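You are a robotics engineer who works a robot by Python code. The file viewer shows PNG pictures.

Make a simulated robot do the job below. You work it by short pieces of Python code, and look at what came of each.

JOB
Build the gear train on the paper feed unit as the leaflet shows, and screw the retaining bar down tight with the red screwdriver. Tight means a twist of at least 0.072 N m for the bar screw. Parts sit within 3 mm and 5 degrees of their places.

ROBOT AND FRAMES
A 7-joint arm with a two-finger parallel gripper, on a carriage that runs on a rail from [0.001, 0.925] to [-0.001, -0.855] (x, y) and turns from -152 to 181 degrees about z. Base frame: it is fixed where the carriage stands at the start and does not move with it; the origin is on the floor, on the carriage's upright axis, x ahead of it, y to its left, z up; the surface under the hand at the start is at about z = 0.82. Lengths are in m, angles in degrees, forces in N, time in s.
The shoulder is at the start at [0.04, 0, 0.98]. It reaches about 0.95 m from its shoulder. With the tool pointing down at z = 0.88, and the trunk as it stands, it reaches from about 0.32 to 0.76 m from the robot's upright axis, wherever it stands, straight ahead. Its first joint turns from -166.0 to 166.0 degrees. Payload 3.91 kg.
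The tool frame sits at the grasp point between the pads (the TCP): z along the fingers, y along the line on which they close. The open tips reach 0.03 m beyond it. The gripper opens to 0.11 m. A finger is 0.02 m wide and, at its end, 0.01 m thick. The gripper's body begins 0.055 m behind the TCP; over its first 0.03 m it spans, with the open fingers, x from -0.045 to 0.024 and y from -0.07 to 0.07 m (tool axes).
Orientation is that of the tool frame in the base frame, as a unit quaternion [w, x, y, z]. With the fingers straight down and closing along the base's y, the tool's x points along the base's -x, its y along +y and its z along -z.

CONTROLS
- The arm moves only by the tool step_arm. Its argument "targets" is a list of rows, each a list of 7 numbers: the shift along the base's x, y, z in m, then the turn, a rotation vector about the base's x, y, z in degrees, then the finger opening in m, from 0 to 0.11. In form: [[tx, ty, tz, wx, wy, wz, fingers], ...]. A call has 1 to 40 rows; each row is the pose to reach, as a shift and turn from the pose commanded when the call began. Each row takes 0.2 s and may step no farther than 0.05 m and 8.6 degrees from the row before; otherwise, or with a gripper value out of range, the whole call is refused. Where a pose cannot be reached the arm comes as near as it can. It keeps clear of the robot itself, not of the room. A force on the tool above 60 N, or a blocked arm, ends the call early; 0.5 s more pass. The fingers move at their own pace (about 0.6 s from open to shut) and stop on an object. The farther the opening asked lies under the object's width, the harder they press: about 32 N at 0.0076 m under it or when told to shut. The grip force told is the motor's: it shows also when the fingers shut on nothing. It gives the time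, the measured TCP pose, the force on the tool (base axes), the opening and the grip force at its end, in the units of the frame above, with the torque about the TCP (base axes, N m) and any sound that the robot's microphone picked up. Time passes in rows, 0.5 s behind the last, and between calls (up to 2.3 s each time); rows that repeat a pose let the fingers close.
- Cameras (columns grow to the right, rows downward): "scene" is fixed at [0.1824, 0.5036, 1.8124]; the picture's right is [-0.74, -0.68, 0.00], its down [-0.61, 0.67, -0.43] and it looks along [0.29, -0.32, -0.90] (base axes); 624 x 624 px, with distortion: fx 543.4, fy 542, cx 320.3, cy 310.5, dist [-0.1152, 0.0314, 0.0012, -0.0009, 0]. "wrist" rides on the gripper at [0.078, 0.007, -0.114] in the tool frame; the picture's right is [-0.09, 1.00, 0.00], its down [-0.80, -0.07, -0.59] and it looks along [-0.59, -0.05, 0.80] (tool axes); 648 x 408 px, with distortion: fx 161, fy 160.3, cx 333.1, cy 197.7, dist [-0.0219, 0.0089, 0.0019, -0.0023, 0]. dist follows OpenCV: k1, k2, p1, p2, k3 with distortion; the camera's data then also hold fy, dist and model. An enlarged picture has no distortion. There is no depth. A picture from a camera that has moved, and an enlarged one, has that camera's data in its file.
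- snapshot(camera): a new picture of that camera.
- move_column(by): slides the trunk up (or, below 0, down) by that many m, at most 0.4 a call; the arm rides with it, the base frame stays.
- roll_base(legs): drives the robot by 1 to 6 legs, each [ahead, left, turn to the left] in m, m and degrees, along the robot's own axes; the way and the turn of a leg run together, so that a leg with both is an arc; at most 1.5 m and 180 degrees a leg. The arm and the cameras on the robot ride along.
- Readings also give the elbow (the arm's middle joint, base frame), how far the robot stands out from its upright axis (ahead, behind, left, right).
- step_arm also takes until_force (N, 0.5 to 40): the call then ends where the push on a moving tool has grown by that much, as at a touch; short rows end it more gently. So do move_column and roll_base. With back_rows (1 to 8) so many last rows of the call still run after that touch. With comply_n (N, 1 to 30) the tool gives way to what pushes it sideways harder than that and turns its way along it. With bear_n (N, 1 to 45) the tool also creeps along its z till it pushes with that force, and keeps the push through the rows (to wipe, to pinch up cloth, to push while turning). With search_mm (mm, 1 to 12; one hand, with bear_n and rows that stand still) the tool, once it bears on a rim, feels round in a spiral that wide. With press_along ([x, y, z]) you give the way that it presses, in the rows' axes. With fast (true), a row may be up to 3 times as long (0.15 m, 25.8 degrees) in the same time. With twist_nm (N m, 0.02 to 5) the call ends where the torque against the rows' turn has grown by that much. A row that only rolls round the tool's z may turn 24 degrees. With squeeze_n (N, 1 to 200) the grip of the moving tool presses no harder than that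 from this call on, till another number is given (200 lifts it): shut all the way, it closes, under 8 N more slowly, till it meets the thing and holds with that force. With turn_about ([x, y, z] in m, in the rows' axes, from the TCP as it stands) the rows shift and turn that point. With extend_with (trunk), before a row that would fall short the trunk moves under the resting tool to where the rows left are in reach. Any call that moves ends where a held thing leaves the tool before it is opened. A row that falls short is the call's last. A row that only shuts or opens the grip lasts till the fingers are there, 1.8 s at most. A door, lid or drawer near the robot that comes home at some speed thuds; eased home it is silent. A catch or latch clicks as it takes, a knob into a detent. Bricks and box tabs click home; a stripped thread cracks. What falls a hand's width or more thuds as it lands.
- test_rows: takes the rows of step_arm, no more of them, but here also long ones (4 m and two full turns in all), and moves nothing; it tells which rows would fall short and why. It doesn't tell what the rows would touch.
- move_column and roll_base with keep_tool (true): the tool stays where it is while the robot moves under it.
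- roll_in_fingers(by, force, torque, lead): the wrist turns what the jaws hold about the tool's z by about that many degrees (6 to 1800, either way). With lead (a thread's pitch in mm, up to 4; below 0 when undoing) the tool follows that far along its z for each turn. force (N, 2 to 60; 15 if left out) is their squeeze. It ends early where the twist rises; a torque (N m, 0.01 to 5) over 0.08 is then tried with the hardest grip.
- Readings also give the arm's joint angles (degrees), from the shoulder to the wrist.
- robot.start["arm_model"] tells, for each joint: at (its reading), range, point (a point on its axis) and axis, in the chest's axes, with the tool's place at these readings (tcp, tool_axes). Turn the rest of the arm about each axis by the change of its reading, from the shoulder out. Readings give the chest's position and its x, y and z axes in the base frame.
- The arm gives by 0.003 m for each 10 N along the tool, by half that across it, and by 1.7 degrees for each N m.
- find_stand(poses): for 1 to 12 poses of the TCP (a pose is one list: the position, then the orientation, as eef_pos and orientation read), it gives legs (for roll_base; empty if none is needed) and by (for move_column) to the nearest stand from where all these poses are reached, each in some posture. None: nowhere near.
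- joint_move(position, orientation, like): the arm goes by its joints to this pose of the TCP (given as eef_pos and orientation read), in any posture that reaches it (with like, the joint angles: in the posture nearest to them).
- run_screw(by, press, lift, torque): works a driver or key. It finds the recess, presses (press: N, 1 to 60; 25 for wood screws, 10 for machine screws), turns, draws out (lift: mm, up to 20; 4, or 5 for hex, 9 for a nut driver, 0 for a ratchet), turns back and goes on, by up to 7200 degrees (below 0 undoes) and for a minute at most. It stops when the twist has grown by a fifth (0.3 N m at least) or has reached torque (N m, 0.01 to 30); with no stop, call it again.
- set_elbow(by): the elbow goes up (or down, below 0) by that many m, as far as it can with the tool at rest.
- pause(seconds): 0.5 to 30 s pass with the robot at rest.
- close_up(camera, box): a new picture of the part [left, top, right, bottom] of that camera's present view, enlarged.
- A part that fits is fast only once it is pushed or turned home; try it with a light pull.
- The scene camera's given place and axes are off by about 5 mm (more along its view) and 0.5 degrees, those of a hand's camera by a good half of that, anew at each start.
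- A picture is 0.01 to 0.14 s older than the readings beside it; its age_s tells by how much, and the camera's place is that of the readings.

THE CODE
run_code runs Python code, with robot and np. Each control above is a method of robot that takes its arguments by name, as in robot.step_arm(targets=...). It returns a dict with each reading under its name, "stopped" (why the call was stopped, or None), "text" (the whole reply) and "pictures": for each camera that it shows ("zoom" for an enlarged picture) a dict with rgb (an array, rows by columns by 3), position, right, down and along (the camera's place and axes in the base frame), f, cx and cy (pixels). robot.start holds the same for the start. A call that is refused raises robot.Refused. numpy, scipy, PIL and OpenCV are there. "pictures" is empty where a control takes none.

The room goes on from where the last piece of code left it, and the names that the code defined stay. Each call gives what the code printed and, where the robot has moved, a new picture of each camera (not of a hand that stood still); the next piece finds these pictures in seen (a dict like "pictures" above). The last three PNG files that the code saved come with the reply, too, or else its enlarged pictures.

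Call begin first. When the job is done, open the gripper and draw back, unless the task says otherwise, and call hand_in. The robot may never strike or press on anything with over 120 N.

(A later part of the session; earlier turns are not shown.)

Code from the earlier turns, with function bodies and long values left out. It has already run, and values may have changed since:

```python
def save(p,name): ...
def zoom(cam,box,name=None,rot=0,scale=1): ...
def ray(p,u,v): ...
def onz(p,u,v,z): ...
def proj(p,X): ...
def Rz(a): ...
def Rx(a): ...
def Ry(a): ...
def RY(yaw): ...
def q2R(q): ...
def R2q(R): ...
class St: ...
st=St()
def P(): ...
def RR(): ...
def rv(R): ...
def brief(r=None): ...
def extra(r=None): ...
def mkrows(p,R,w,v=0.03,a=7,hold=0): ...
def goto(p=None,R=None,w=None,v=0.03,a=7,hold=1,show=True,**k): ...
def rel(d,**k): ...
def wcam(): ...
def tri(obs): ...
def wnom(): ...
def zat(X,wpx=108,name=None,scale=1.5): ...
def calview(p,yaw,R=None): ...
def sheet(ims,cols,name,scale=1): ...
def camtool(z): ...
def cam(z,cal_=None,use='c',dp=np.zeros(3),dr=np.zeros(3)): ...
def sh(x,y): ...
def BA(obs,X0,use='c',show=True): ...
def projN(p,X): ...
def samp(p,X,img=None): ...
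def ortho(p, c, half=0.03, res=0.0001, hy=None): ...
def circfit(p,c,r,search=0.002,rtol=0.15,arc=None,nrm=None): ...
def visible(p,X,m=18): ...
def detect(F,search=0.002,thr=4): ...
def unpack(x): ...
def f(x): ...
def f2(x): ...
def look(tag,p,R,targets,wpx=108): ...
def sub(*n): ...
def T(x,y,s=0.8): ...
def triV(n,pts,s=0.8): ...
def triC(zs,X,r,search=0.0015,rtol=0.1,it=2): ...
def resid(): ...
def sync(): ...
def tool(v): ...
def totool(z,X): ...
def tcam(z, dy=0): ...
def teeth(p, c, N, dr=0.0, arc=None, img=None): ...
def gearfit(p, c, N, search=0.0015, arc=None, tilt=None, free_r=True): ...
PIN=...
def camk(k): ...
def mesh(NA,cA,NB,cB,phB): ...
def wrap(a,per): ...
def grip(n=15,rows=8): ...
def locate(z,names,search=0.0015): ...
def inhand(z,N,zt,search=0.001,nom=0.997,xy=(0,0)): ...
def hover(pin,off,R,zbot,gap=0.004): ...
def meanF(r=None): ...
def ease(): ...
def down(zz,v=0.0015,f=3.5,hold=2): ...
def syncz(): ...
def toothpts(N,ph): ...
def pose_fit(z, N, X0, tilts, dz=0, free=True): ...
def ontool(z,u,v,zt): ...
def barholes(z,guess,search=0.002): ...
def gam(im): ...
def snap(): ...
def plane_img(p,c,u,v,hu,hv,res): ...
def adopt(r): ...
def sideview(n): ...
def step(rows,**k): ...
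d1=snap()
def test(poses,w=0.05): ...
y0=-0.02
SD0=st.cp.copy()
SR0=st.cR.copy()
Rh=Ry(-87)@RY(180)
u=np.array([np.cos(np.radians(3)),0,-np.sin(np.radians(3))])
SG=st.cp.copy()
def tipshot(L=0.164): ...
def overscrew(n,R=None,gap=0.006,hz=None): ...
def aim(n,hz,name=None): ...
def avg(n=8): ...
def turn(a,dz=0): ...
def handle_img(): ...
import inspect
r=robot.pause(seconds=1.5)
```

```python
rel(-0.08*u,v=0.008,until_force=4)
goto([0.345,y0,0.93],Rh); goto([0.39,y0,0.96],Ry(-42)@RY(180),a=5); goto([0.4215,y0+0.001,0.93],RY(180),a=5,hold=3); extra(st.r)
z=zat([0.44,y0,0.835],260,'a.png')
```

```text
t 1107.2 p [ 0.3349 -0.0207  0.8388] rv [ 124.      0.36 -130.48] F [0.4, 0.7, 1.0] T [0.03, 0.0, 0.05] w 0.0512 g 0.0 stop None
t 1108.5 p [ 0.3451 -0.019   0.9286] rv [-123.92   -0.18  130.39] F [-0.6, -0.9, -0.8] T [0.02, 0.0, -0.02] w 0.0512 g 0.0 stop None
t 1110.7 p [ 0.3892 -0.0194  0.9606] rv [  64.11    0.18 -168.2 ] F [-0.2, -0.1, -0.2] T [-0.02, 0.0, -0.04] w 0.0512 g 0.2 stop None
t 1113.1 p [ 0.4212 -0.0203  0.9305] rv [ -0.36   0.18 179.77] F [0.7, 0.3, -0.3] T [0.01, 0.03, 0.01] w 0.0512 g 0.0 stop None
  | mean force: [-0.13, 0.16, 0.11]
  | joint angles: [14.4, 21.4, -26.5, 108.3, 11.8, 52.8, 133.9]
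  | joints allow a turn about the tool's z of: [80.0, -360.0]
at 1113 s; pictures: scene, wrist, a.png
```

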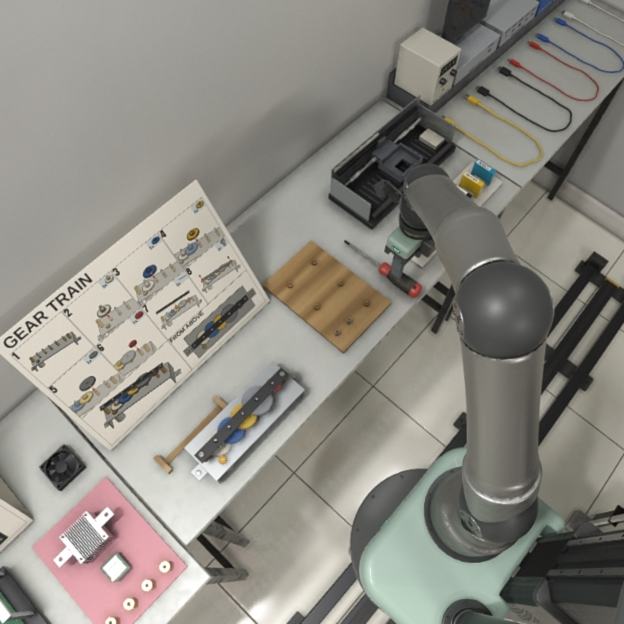

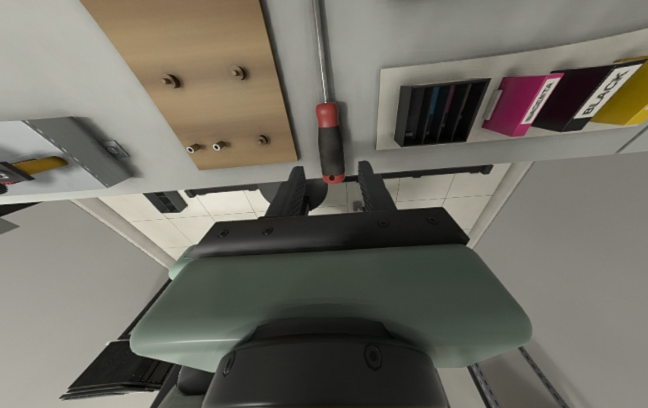

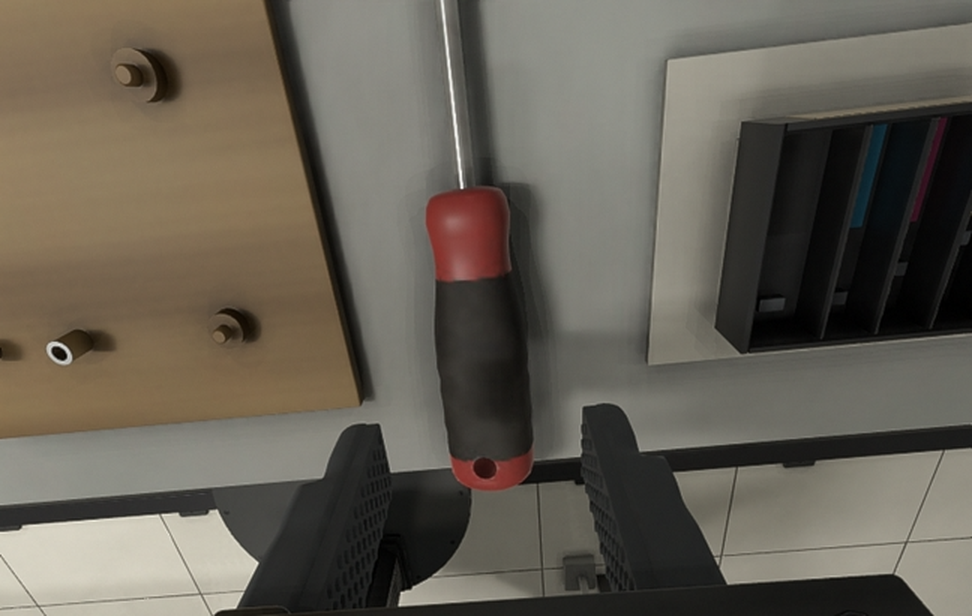

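```python
goto([0.4215,-0.019,0.88],RY(180),w=0.054,v=0.01,hold=3)
z=zat([0.43,y0,0.835],260,'a.png')
im=plane_img(cam(z),[0.43,-0.019,0.835],[1,0,0],[0,1,0],0.09,0.035,0.00015)
im=gam(im)
from PIL import Image
print(type(im))
(im if isinstance(im,Image.Image) else Image.fromarray(im)).save('b.png')
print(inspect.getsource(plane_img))
import os,glob; print(len(glob.glob('*.png')), sorted(glob.glob('*.png'),key=os.path.getmtime)[:60])
```

```text
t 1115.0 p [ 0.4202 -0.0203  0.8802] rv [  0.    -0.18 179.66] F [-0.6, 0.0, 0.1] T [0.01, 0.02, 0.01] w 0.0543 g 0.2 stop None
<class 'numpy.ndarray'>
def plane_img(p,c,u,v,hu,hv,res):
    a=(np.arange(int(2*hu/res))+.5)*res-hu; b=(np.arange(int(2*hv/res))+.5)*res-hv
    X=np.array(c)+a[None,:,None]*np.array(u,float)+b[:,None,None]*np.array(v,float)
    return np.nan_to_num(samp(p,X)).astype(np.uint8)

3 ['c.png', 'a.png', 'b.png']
at 1115 s; pictures: scene, wrist, a.png, b.png
```

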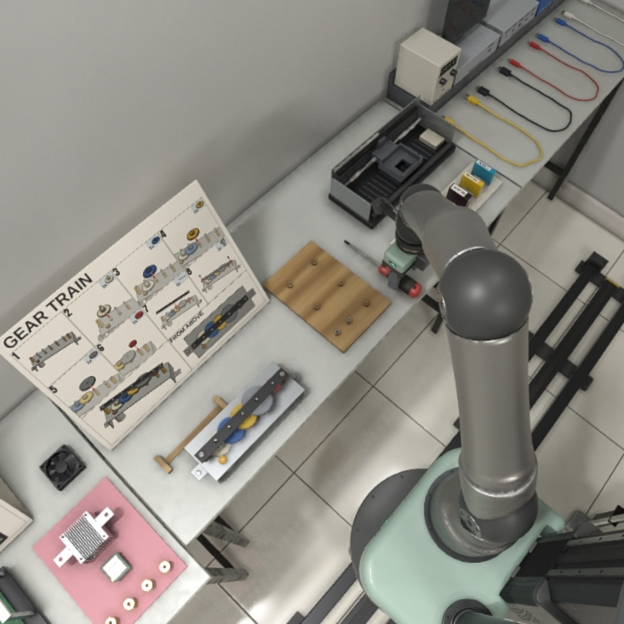

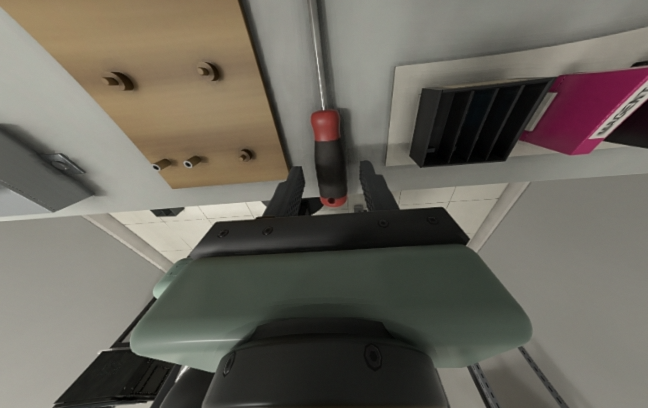

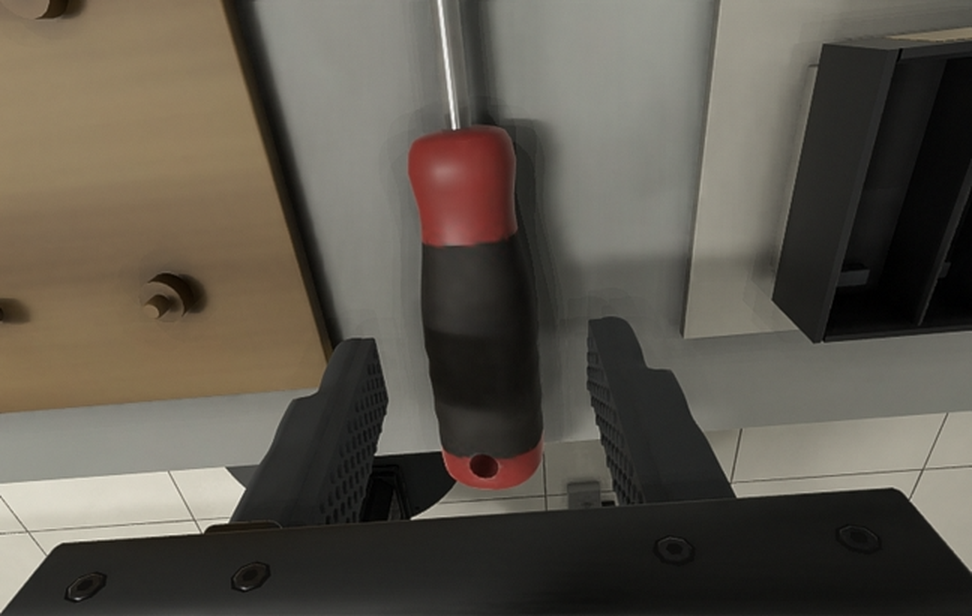

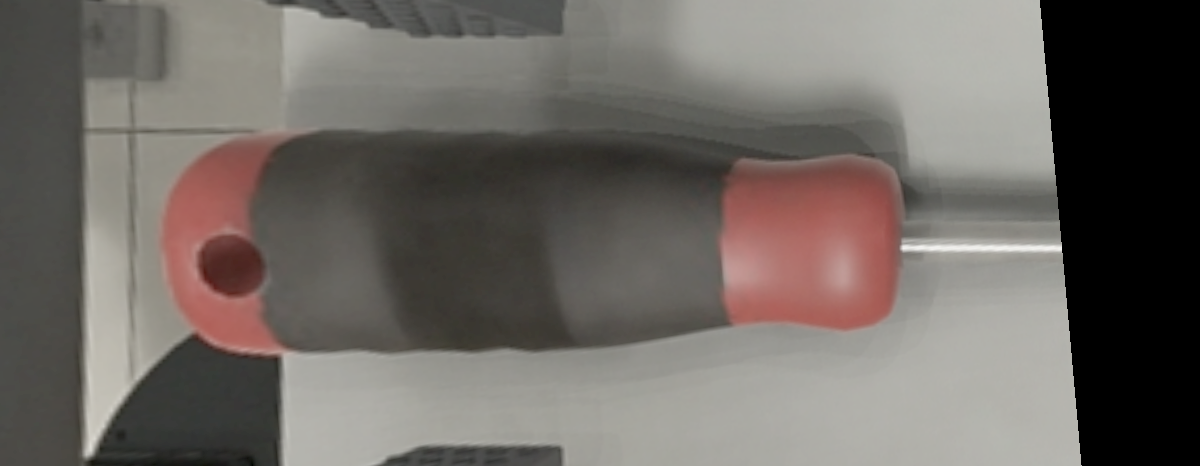

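```python
down(0.857,v=0.004,f=3.5,hold=2)
grip(30)
a=robot.start['pictures']['scene']['rgb']
im=Image.fromarray(a[200:310,210:330]).resize((960,880),Image.BICUBIC); im.save('c.png')
names=[k for k,v in globals().items() if isinstance(v,dict) and 'rgb' in v]
for k in names:
    v=globals()[k]; print(k,np.round(v['position'],3))
```

```text
t 1116.8 p [ 0.4211 -0.0194  0.8553] rv [  0.    -0.36 179.66] F [0.2, 0.2, 0.5] T [0.01, 0.0, -0.02] w 0.0543 g 0.0 stop None
t 1118.8 p [ 0.4208 -0.0194  0.8556] rv [  0.18  -0.36 179.66] F [0.1, -0.6, -0.2] T [-0.03, 0.0, -0.01] w 0.0329 g 32.4 stop None
z [ 0.5   -0.027  0.993]
S0 [0.182 0.504 1.812]
W0 [0.404 0.109 1.303]
z1 [0.394 0.418 1.104]
z2 [0.496 0.454 0.979]
zc [0.496 0.12  1.028]
zo [0.496 0.12  1.028]
wc [0.483 0.122 1.044]
za [0.367 0.315 1.035]
zb [0.453 0.385 1.034]
zR [0.439 0.306 1.055]
zL [0.452 0.507 1.054]
zs1 [0.292 0.412 0.978]
zs2 [0.292 0.412 0.978]
wa [0.423 0.056 1.084]
wb [0.482 0.027 1.043]
wc_ [0.593 0.047 1.044]
z1_ [0.586 0.042 0.972]
z2_ [0.368 0.315 1.053]
zsR [0.281 0.314 0.982]
zsL [0.28  0.51  0.983]
d1 [0.6   0.067 1.073]
da [0.6   0.067 1.073]
d2 [0.664 0.001 1.074]
db [0.664 0.001 1.074]
zsd [ 0.217 -0.027  0.95 ]
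sa [ 0.501 -0.029  0.998]
e1 [ 0.48  -0.029  1.052]
e2 [ 0.539 -0.028  1.053]
e3 [ 0.372 -0.026  1.087]
e3b [ 0.372 -0.026  1.087]
e4 [ 0.227 -0.025  0.923]
e5 [ 0.305 -0.026  0.918]
e6 [ 0.306 -0.026  0.92 ]
e7 [ 0.304 -0.026  0.996]
zL2 [0.206 0.487 1.106]
zR2 [0.221 0.337 1.108]
zL3 [0.262 0.498 0.936]
zR3 [0.262 0.498 0.936]
at 1119 s; pictures: scene, wrist, c.png
```

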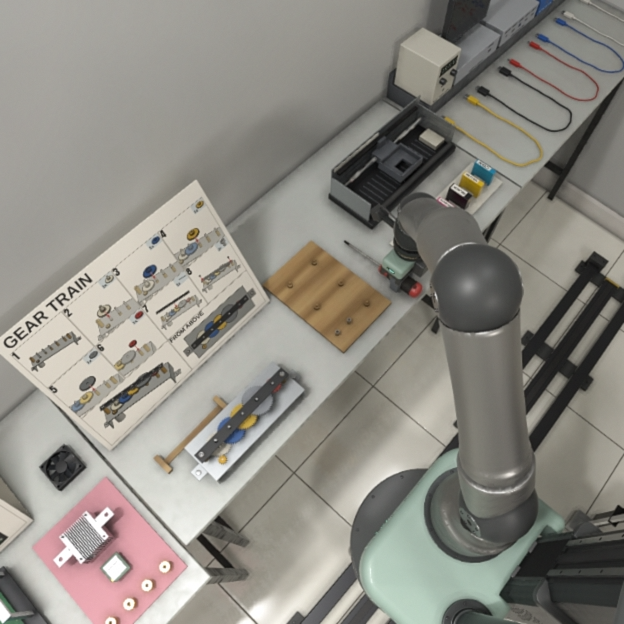

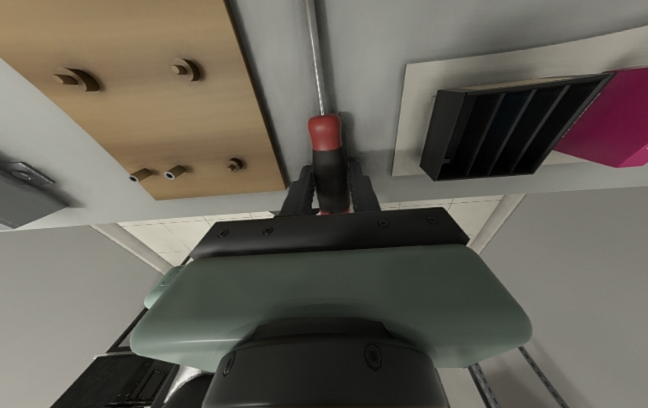

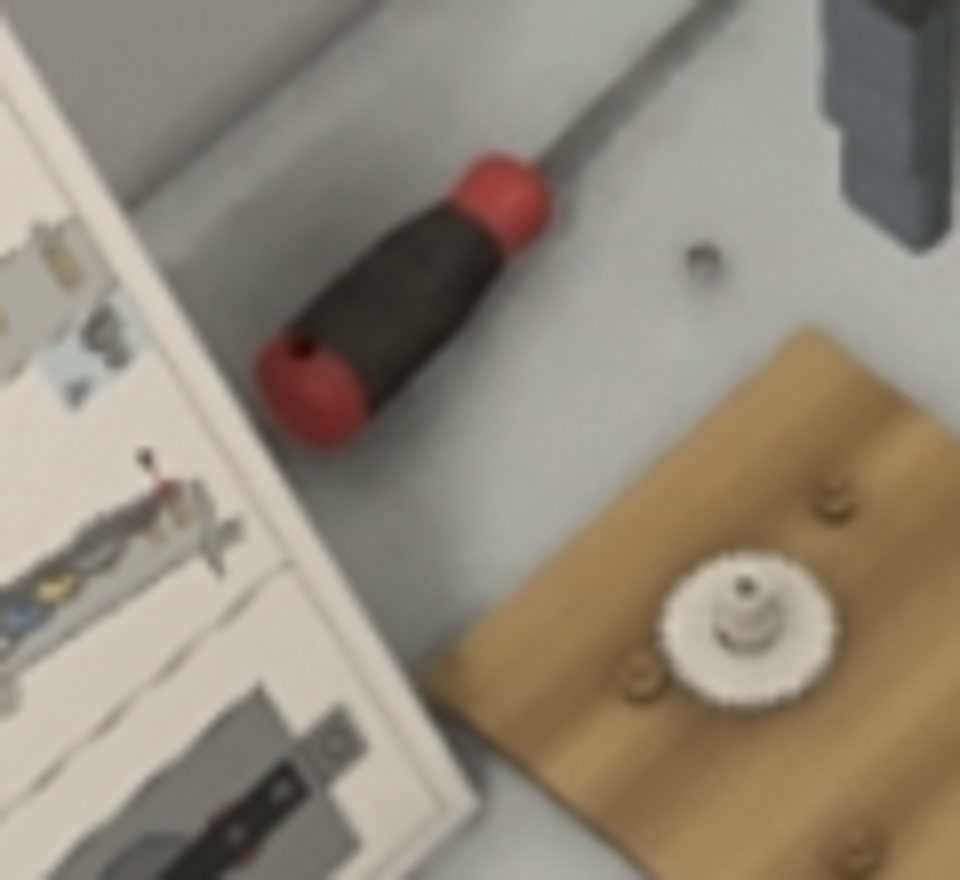

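```python
goto([0.4215,-0.019,0.98],v=0.015)
b=robot.snapshot(camera='scene')['pictures']['scene']['rgb']
A=Image.fromarray(a[150:370,200:420]).resize((880,880),Image.BICUBIC); B=Image.fromarray(b[150:370,200:420]).resize((880,880),Image.BICUBIC)
o=Image.new('RGB',(1760,880)); o.paste(A,(0,0)); o.paste(B,(880,0)); o.save('c.png')
Image.fromarray(robot.start['pictures']['wrist']['rgb']).resize((1296,816),Image.BICUBIC).save('b.png')
Image.fromarray(d1['rgb']).save('a.png')
```

```text
t 1121.0 p [ 0.4218 -0.0181  0.9796] rv [  0.18  -0.36 179.66] F [0.0, -0.1, -0.7] T [0.02, 0.03, -0.03] w 0.0329 g 32.3 stop None
at 1121 s; pictures: scene, wrist, c.png, b.png, a.png
```

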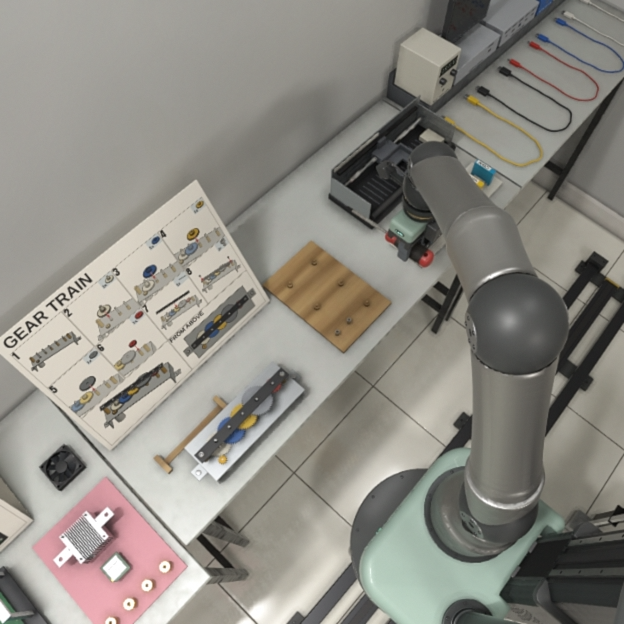

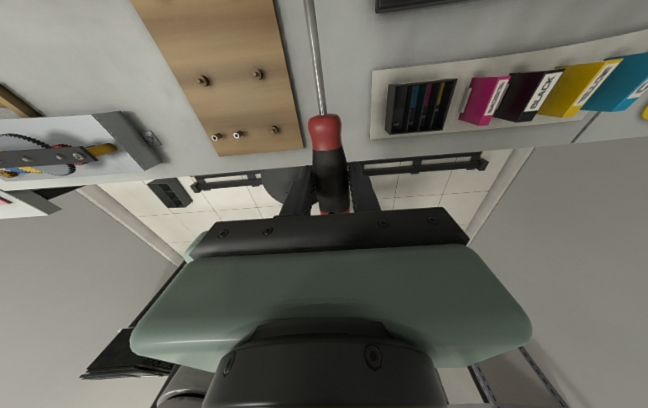

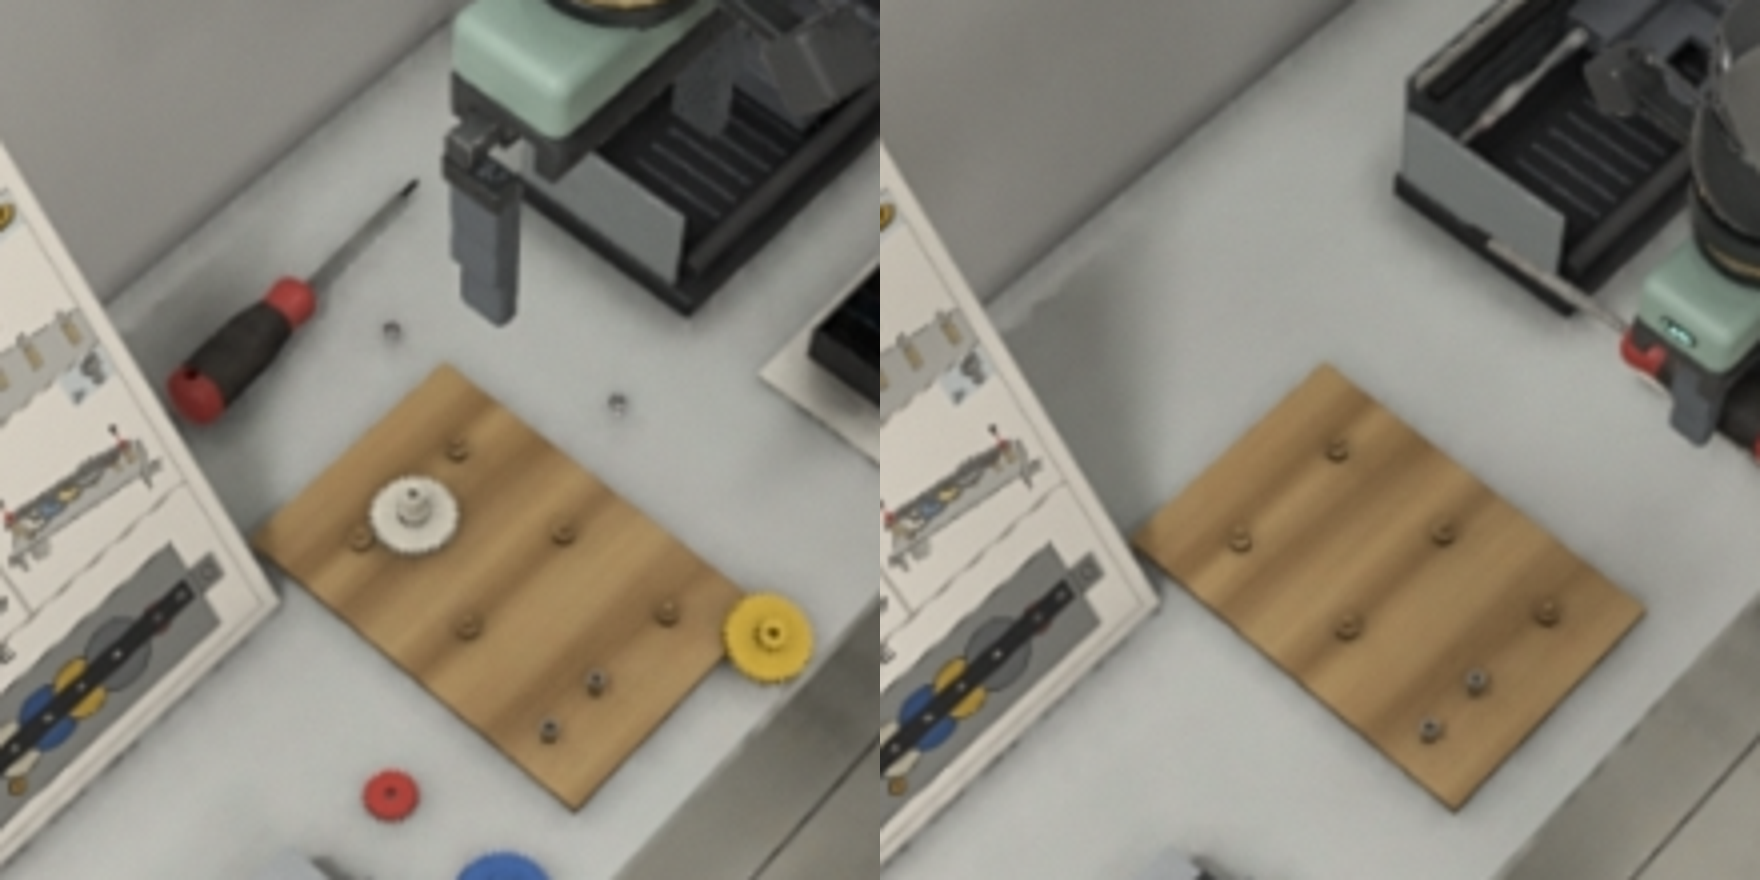

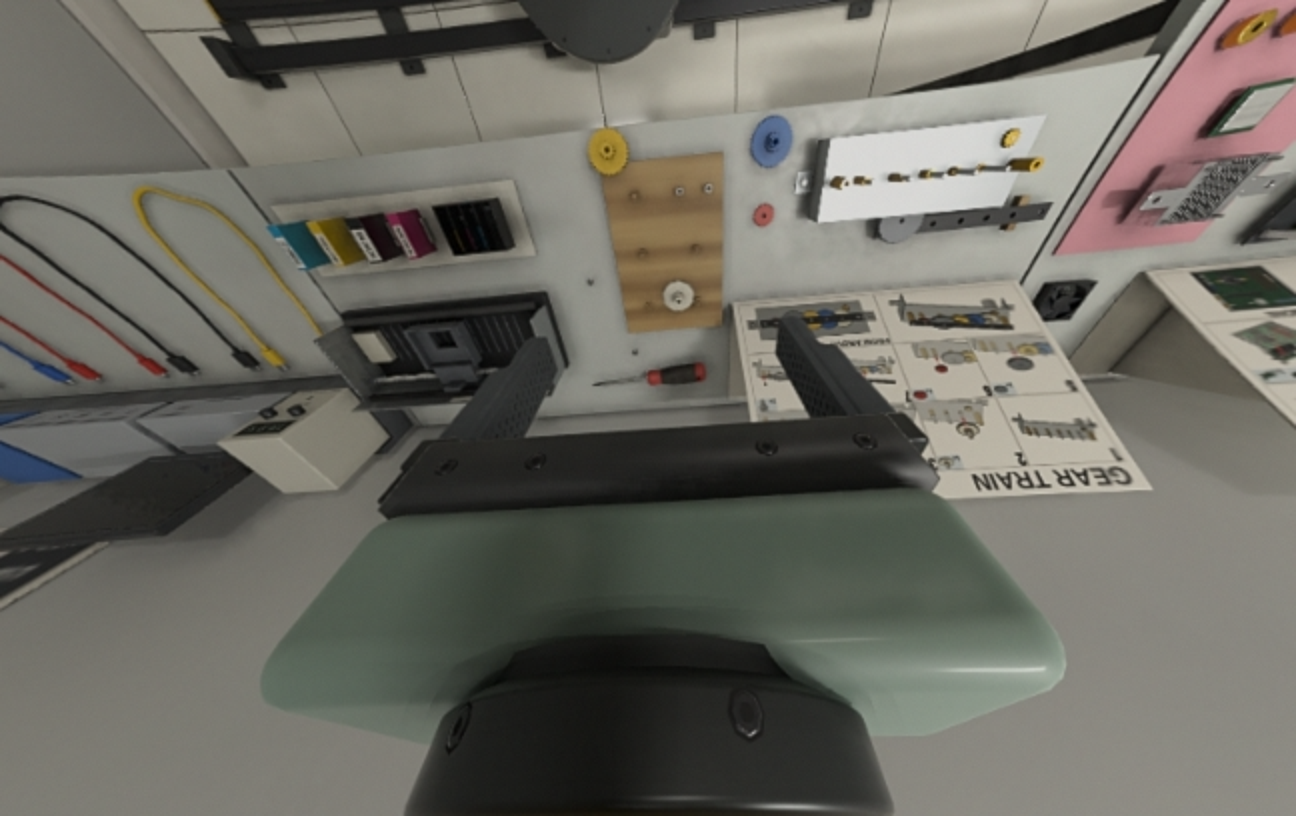

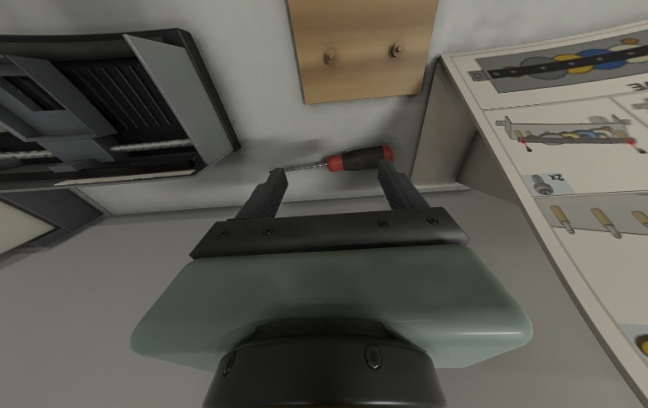

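```python
test([([0.46,y0,1.0],RY(-90)),([0.52,0.02,1.0],RY(0)),([0.60,0.06,1.0],RY(90)),([0.69,0.095,0.98],SR0),(SD0,SR0)],0.0)
goto([0.46,y0,1.0],RY(-90)); goto([0.52,0.02,1.0],RY(0)); goto([0.60,0.06,1.0],RY(90)); goto([0.69,0.095,0.98],SR0,v=0.02); extra(st.r)
```

```text
would fall short: row 2, 3, 4, 5 (row 2: joint 6, 7 at its end (1 is at the shoulder); short by 0.029 m and 106.0 degrees; another posture of the arm reaches the last pose; with extend_with the robot looks for a place from which the rows are in reach)
t 1124.1 p [ 0.4613 -0.0195  0.9978] rv [ -0.  -0. -90.] F [-0.5, -0.3, 0.0] T [-0.02, 0.01, 0.03] w 0.0329 g 32.1 stop None
t 1127.4 p [0.5194 0.0209 0.9981] rv [-0.11 -0.11 -0.34] F [-0.1, 0.0, -1.6] T [0.01, -0.03, 0.04] w 0.0329 g 31.4 stop None
t 1130.4 p [0.5993 0.0587 0.9998] rv [ 0.13 -0.38 89.68] F [0.0, -0.4, 0.0] T [0.05, 0.01, 0.01] w 0.0329 g 31.6 stop None
t 1131.9 p [0.69   0.0951 0.98  ] rv [ 0.13  0.   94.46] F [0.9, 0.3, -0.8] T [0.04, 0.02, -0.04] w 0.0329 g 31.8 stop None
  | joint angles: [24.0, 49.9, 22.9, 50.8, -17.4, 82.2, -100.5]
  | joints allow a turn about the tool's z of: [290.0, -80.0]
at 1132 s; pictures: scene, wrist
```

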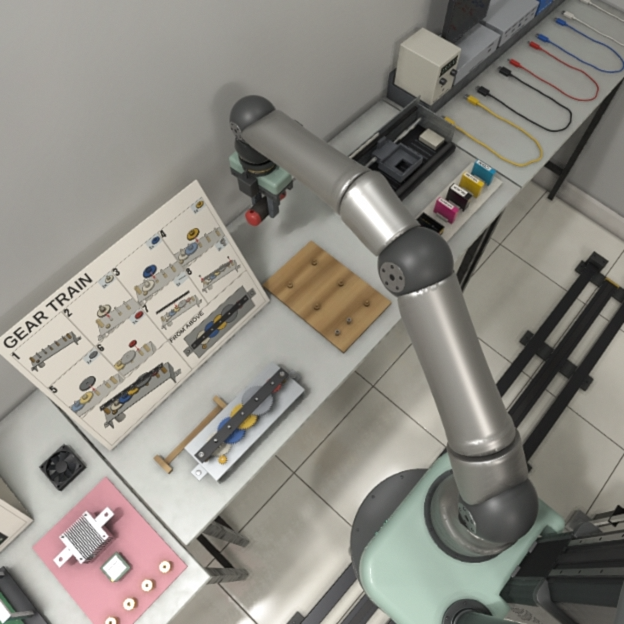

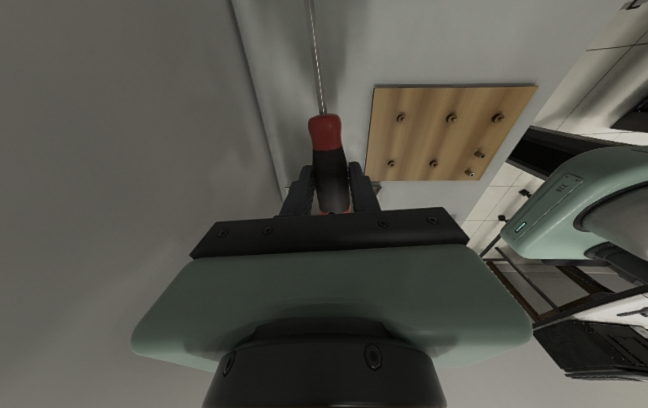

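```python
test([(np.r_[SD0[:2],0.95],SR0),(SD0,SR0)],0.0)
goto(np.r_[SD0[:2],0.95],SR0,v=0.01,until_force=5)
goto(np.r_[SD0[:2],0.868],SR0,v=0.008,until_force=4,hold=2)
down(0.8545,v=0.001,f=2.5,hold=2); r=robot.pause(seconds=1.0); print([l for l in r['text'].split('\n') if 'mean' in l], st.cp)
```

```text
every row is in reach
t 1134.0 p [0.7116 0.1034 0.9496] rv [ 0.13  0.   94.46] F [0.3, -0.4, -0.9] T [0.05, -0.02, -0.01] w 0.0329 g 32.1 stop None
t 1137.8 p [0.7118 0.1035 0.8675] rv [ 0.13  0.   94.46] F [-0.6, 0.2, -0.2] T [0.02, 0.02, 0.0] w 0.0329 g 31.9 stop None
t 1141.1 p [0.7131 0.1031 0.8562] rv [ 0.13  0.   94.46] F [1.6, -0.4, -0.3] T [0.02, 0.0, 0.02] w 0.0329 g 31.9 stop stopped in row 14: the force on the tool changed by as much as was asked; the commanded pose now lies on the row's line, as far along as the tool got
['mean force: [0.49, -0.23, -0.14]'] [0.7123 0.1032 0.8562]
at 1142 s; pictures: scene, wrist
```

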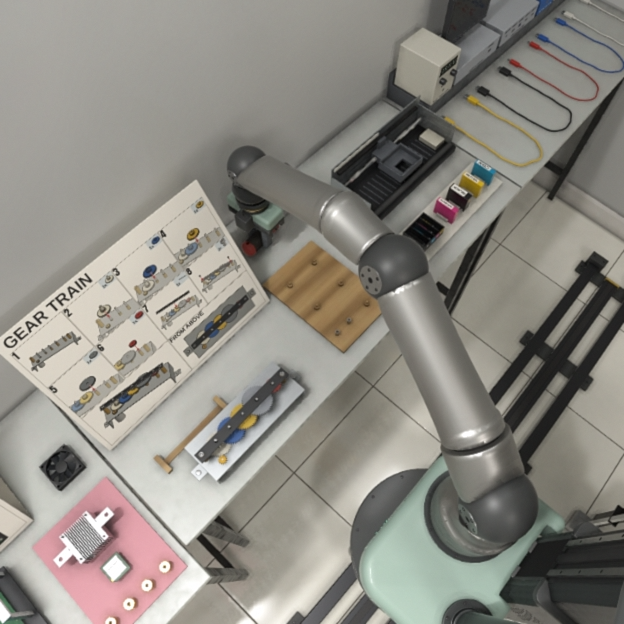

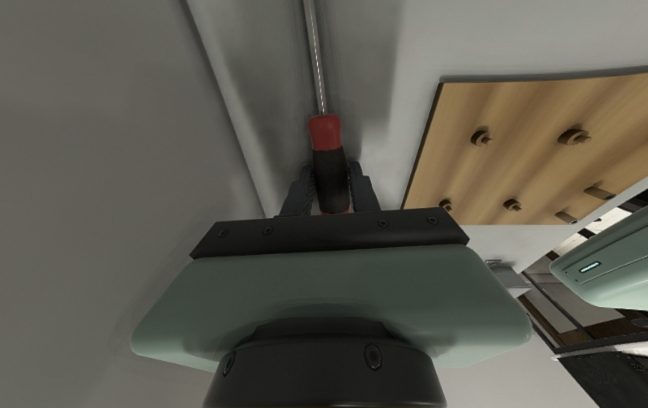

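```python
rel([0,0,-0.0003],v=0.001,hold=5); print([l for l in st.r['text'].split('\n') if 'mean' in l])
goto(w=0.040,hold=5); goto(w=0.054,hold=5); robot.pause(seconds=1.5)
z=zat(tool([0.02,0,0.022]),260,'a.png')
```

```text
t 1143.3 p [0.713  0.1032 0.8562] rv [ 0.13  0.   94.46] F [0.2, 0.0, -0.3] T [-0.02, -0.04, 0.04] w 0.0329 g 32.1 stop None
['mean force: [0.43, -0.38, -0.32]']
t 1144.9 p [0.713  0.1032 0.8562] rv [ 0.13  0.   94.46] F [0.2, 0.1, 0.1] T [0.02, 0.03, 0.0] w 0.0398 g 0.0 stop None
t 1146.5 p [0.713  0.1032 0.8562] rv [ 0.13  0.   94.46] F [-0.7, -0.8, -0.4] T [-0.02, -0.02, 0.0] w 0.0539 g 0.1 stop None
at 1148 s; pictures: scene, wrist, a.png
```

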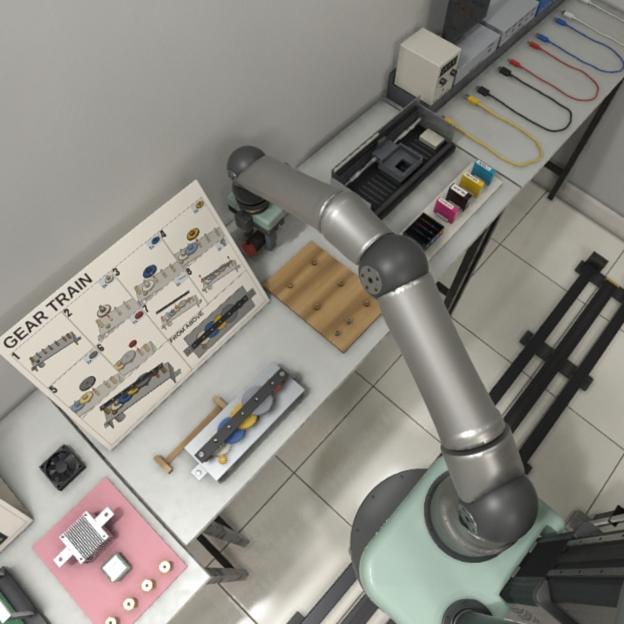

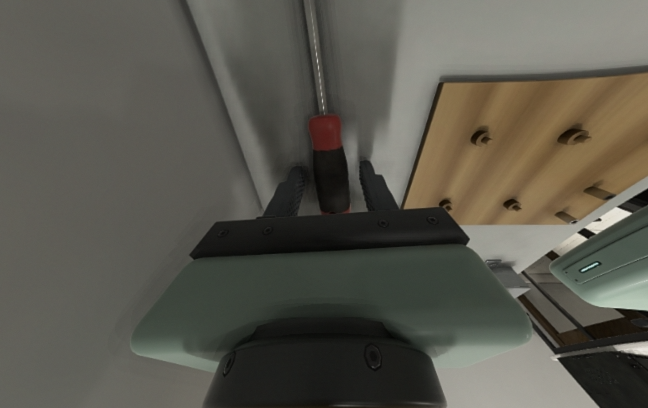

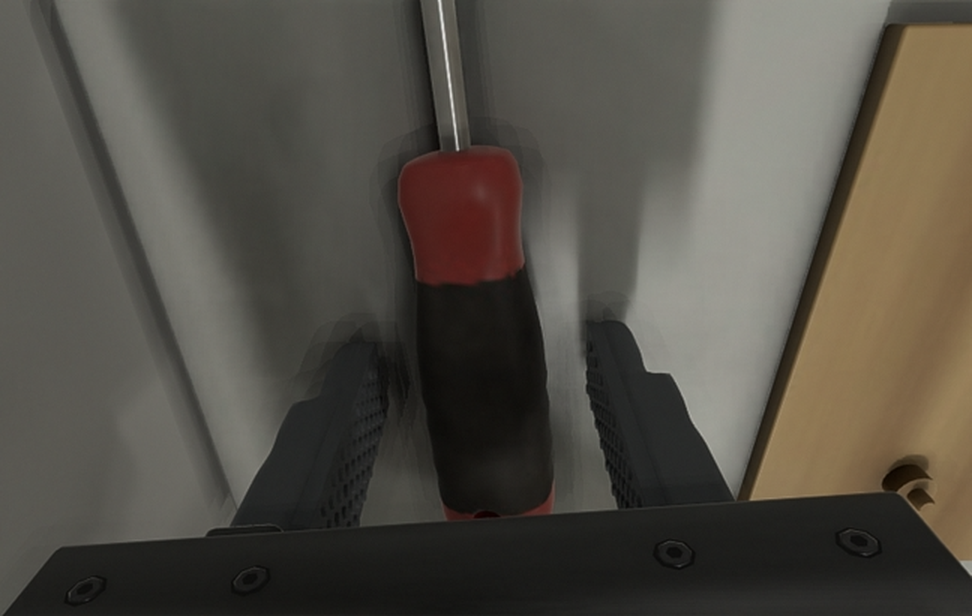

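```python
goto(np.r_[SD0[:2],0.95],SR0,v=0.01,until_force=5)
goto([0.60,0.06,1.05],RY(90)); goto([0.50,0.10,1.08],RY(0),w=0.10)
goto([0.50,0.40,1.02],RY(0),hold=3); extra(st.r)
print(PIN)
z=zat([0.45,0.41,0.88],240,'a.png')
```

```text
t 1152.3 p [0.7132 0.1043 0.9487] rv [ 0.13  0.   94.46] F [-0.7, 1.0, 0.2] T [-0.04, 0.0, 0.0] w 0.0539 g 0.1 stop None
t 1154.1 p [0.5996 0.0601 1.0509] rv [-0.13 -0.38 90.  ] F [-0.1, 1.3, 0.1] T [-0.04, 0.0, -0.01] w 0.0539 g 0.0 stop None
t 1157.2 p [0.5001 0.0999 1.08  ] rv [-0.11 -0.11 -0.46] F [0.1, -1.1, 0.4] T [-0.01, -0.02, -0.02] w 0.0996 g 0.1 stop None
t 1160.0 p [0.4994 0.4002 1.0195] rv [-0.11 -0.11 -0.46] F [-0.2, 0.1, -0.3] T [-0.02, 0.0, 0.03] w 0.0996 g 0.1 stop None
  | mean force: [0.4, 0.58, 0.04]
  | joint angles: [-1.5, 16.1, 18.9, 98.6, -5.8, 66.2, 22.5]
  | joints allow a turn about the tool's z of: [160.0, -240.0]
{'L': array([0.4451, 0.5041, 0.8852]), 'p1': array([0.445 , 0.4701, 0.8923]), 'p2': array([0.445 , 0.4381, 0.8923]), 'p3': array([0.445 , 0.4061, 0.8923]), 'p4': array([0.4449, 0.3711, 0.8923]), 'p5': array([0.4449, 0.3311, 0.8923]), 'R': array([0.4449, 0.3071, 0.8852])}
at 1160 s; pictures: scene, wrist, a.png
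```

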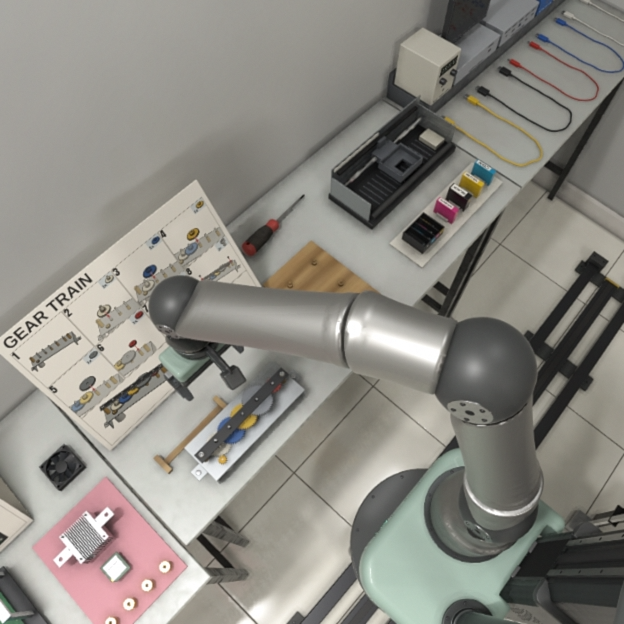

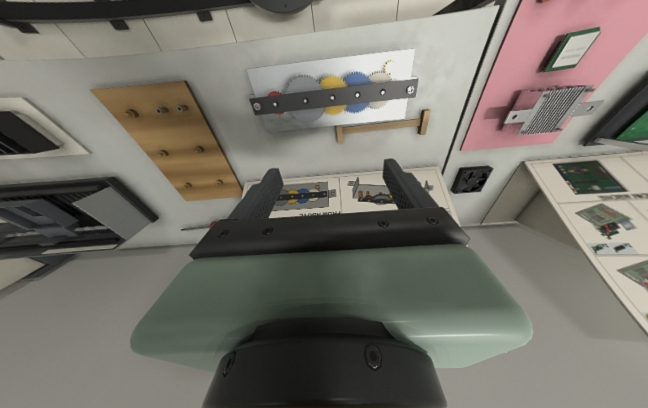

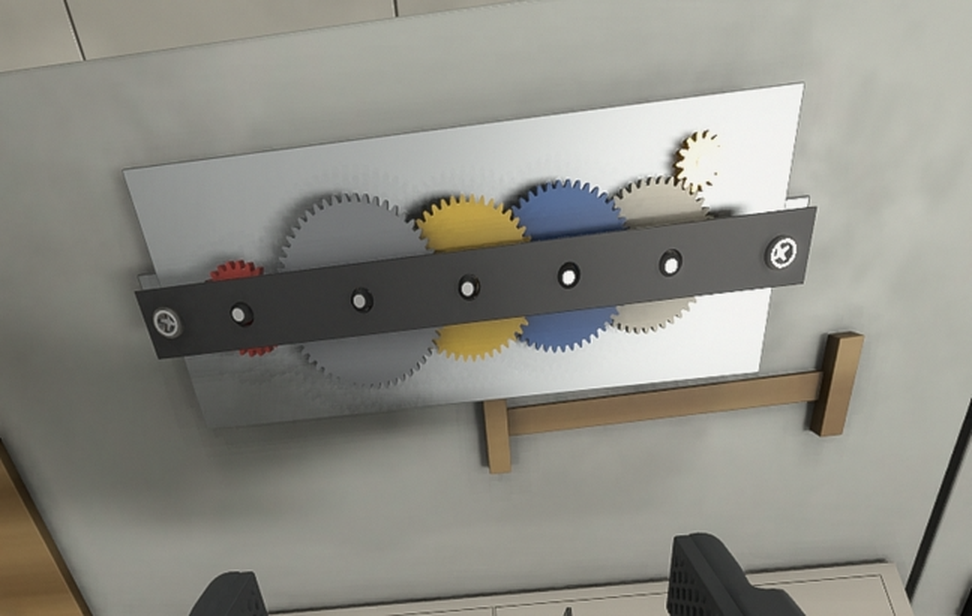

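```python
goto([0.42,0.30,1.12],RY(0)); goto([0.40,-0.05,1.15],RY(0),hold=3)
b=robot.snapshot(camera='scene')['pictures']['scene']['rgb']
o=Image.new('RGB',(1872,936)); o.paste(Image.fromarray(a).resize((936,936),Image.BICUBIC),(0,0)); o.paste(Image.fromarray(b).resize((936,936),Image.BICUBIC),(936,0)); o.save('c.png')
A=Image.fromarray(a[180:290,220:330]).resize((770,770),Image.BICUBIC); B=Image.fromarray(b[180:290,220:330]).resize((770,770),Image.BICUBIC)
o=Image.new('RGB',(1540,770)); o.paste(A,(0,0)); o.paste(B,(770,0)); o.save('b.png')
z=zoom('scene',[90,260,330,500],'a.png',0,1.6)
```

```text
t 1161.7 p [0.4208 0.2993 1.12  ] rv [ 0.   -0.11 -0.46] F [0.3, 0.1, 0.1] T [0.05, -0.04, 0.0] w 0.0996 g 0.1 stop None
t 1164.7 p [ 0.399  -0.0503  1.1499] rv [ 0.   -0.11 -0.46] F [0.7, -0.2, -0.1] T [-0.02, 0.01, -0.01] w 0.0996 g 0.0 stop None
at 1165 s; pictures: scene, wrist, c.png, b.png, a.png
```

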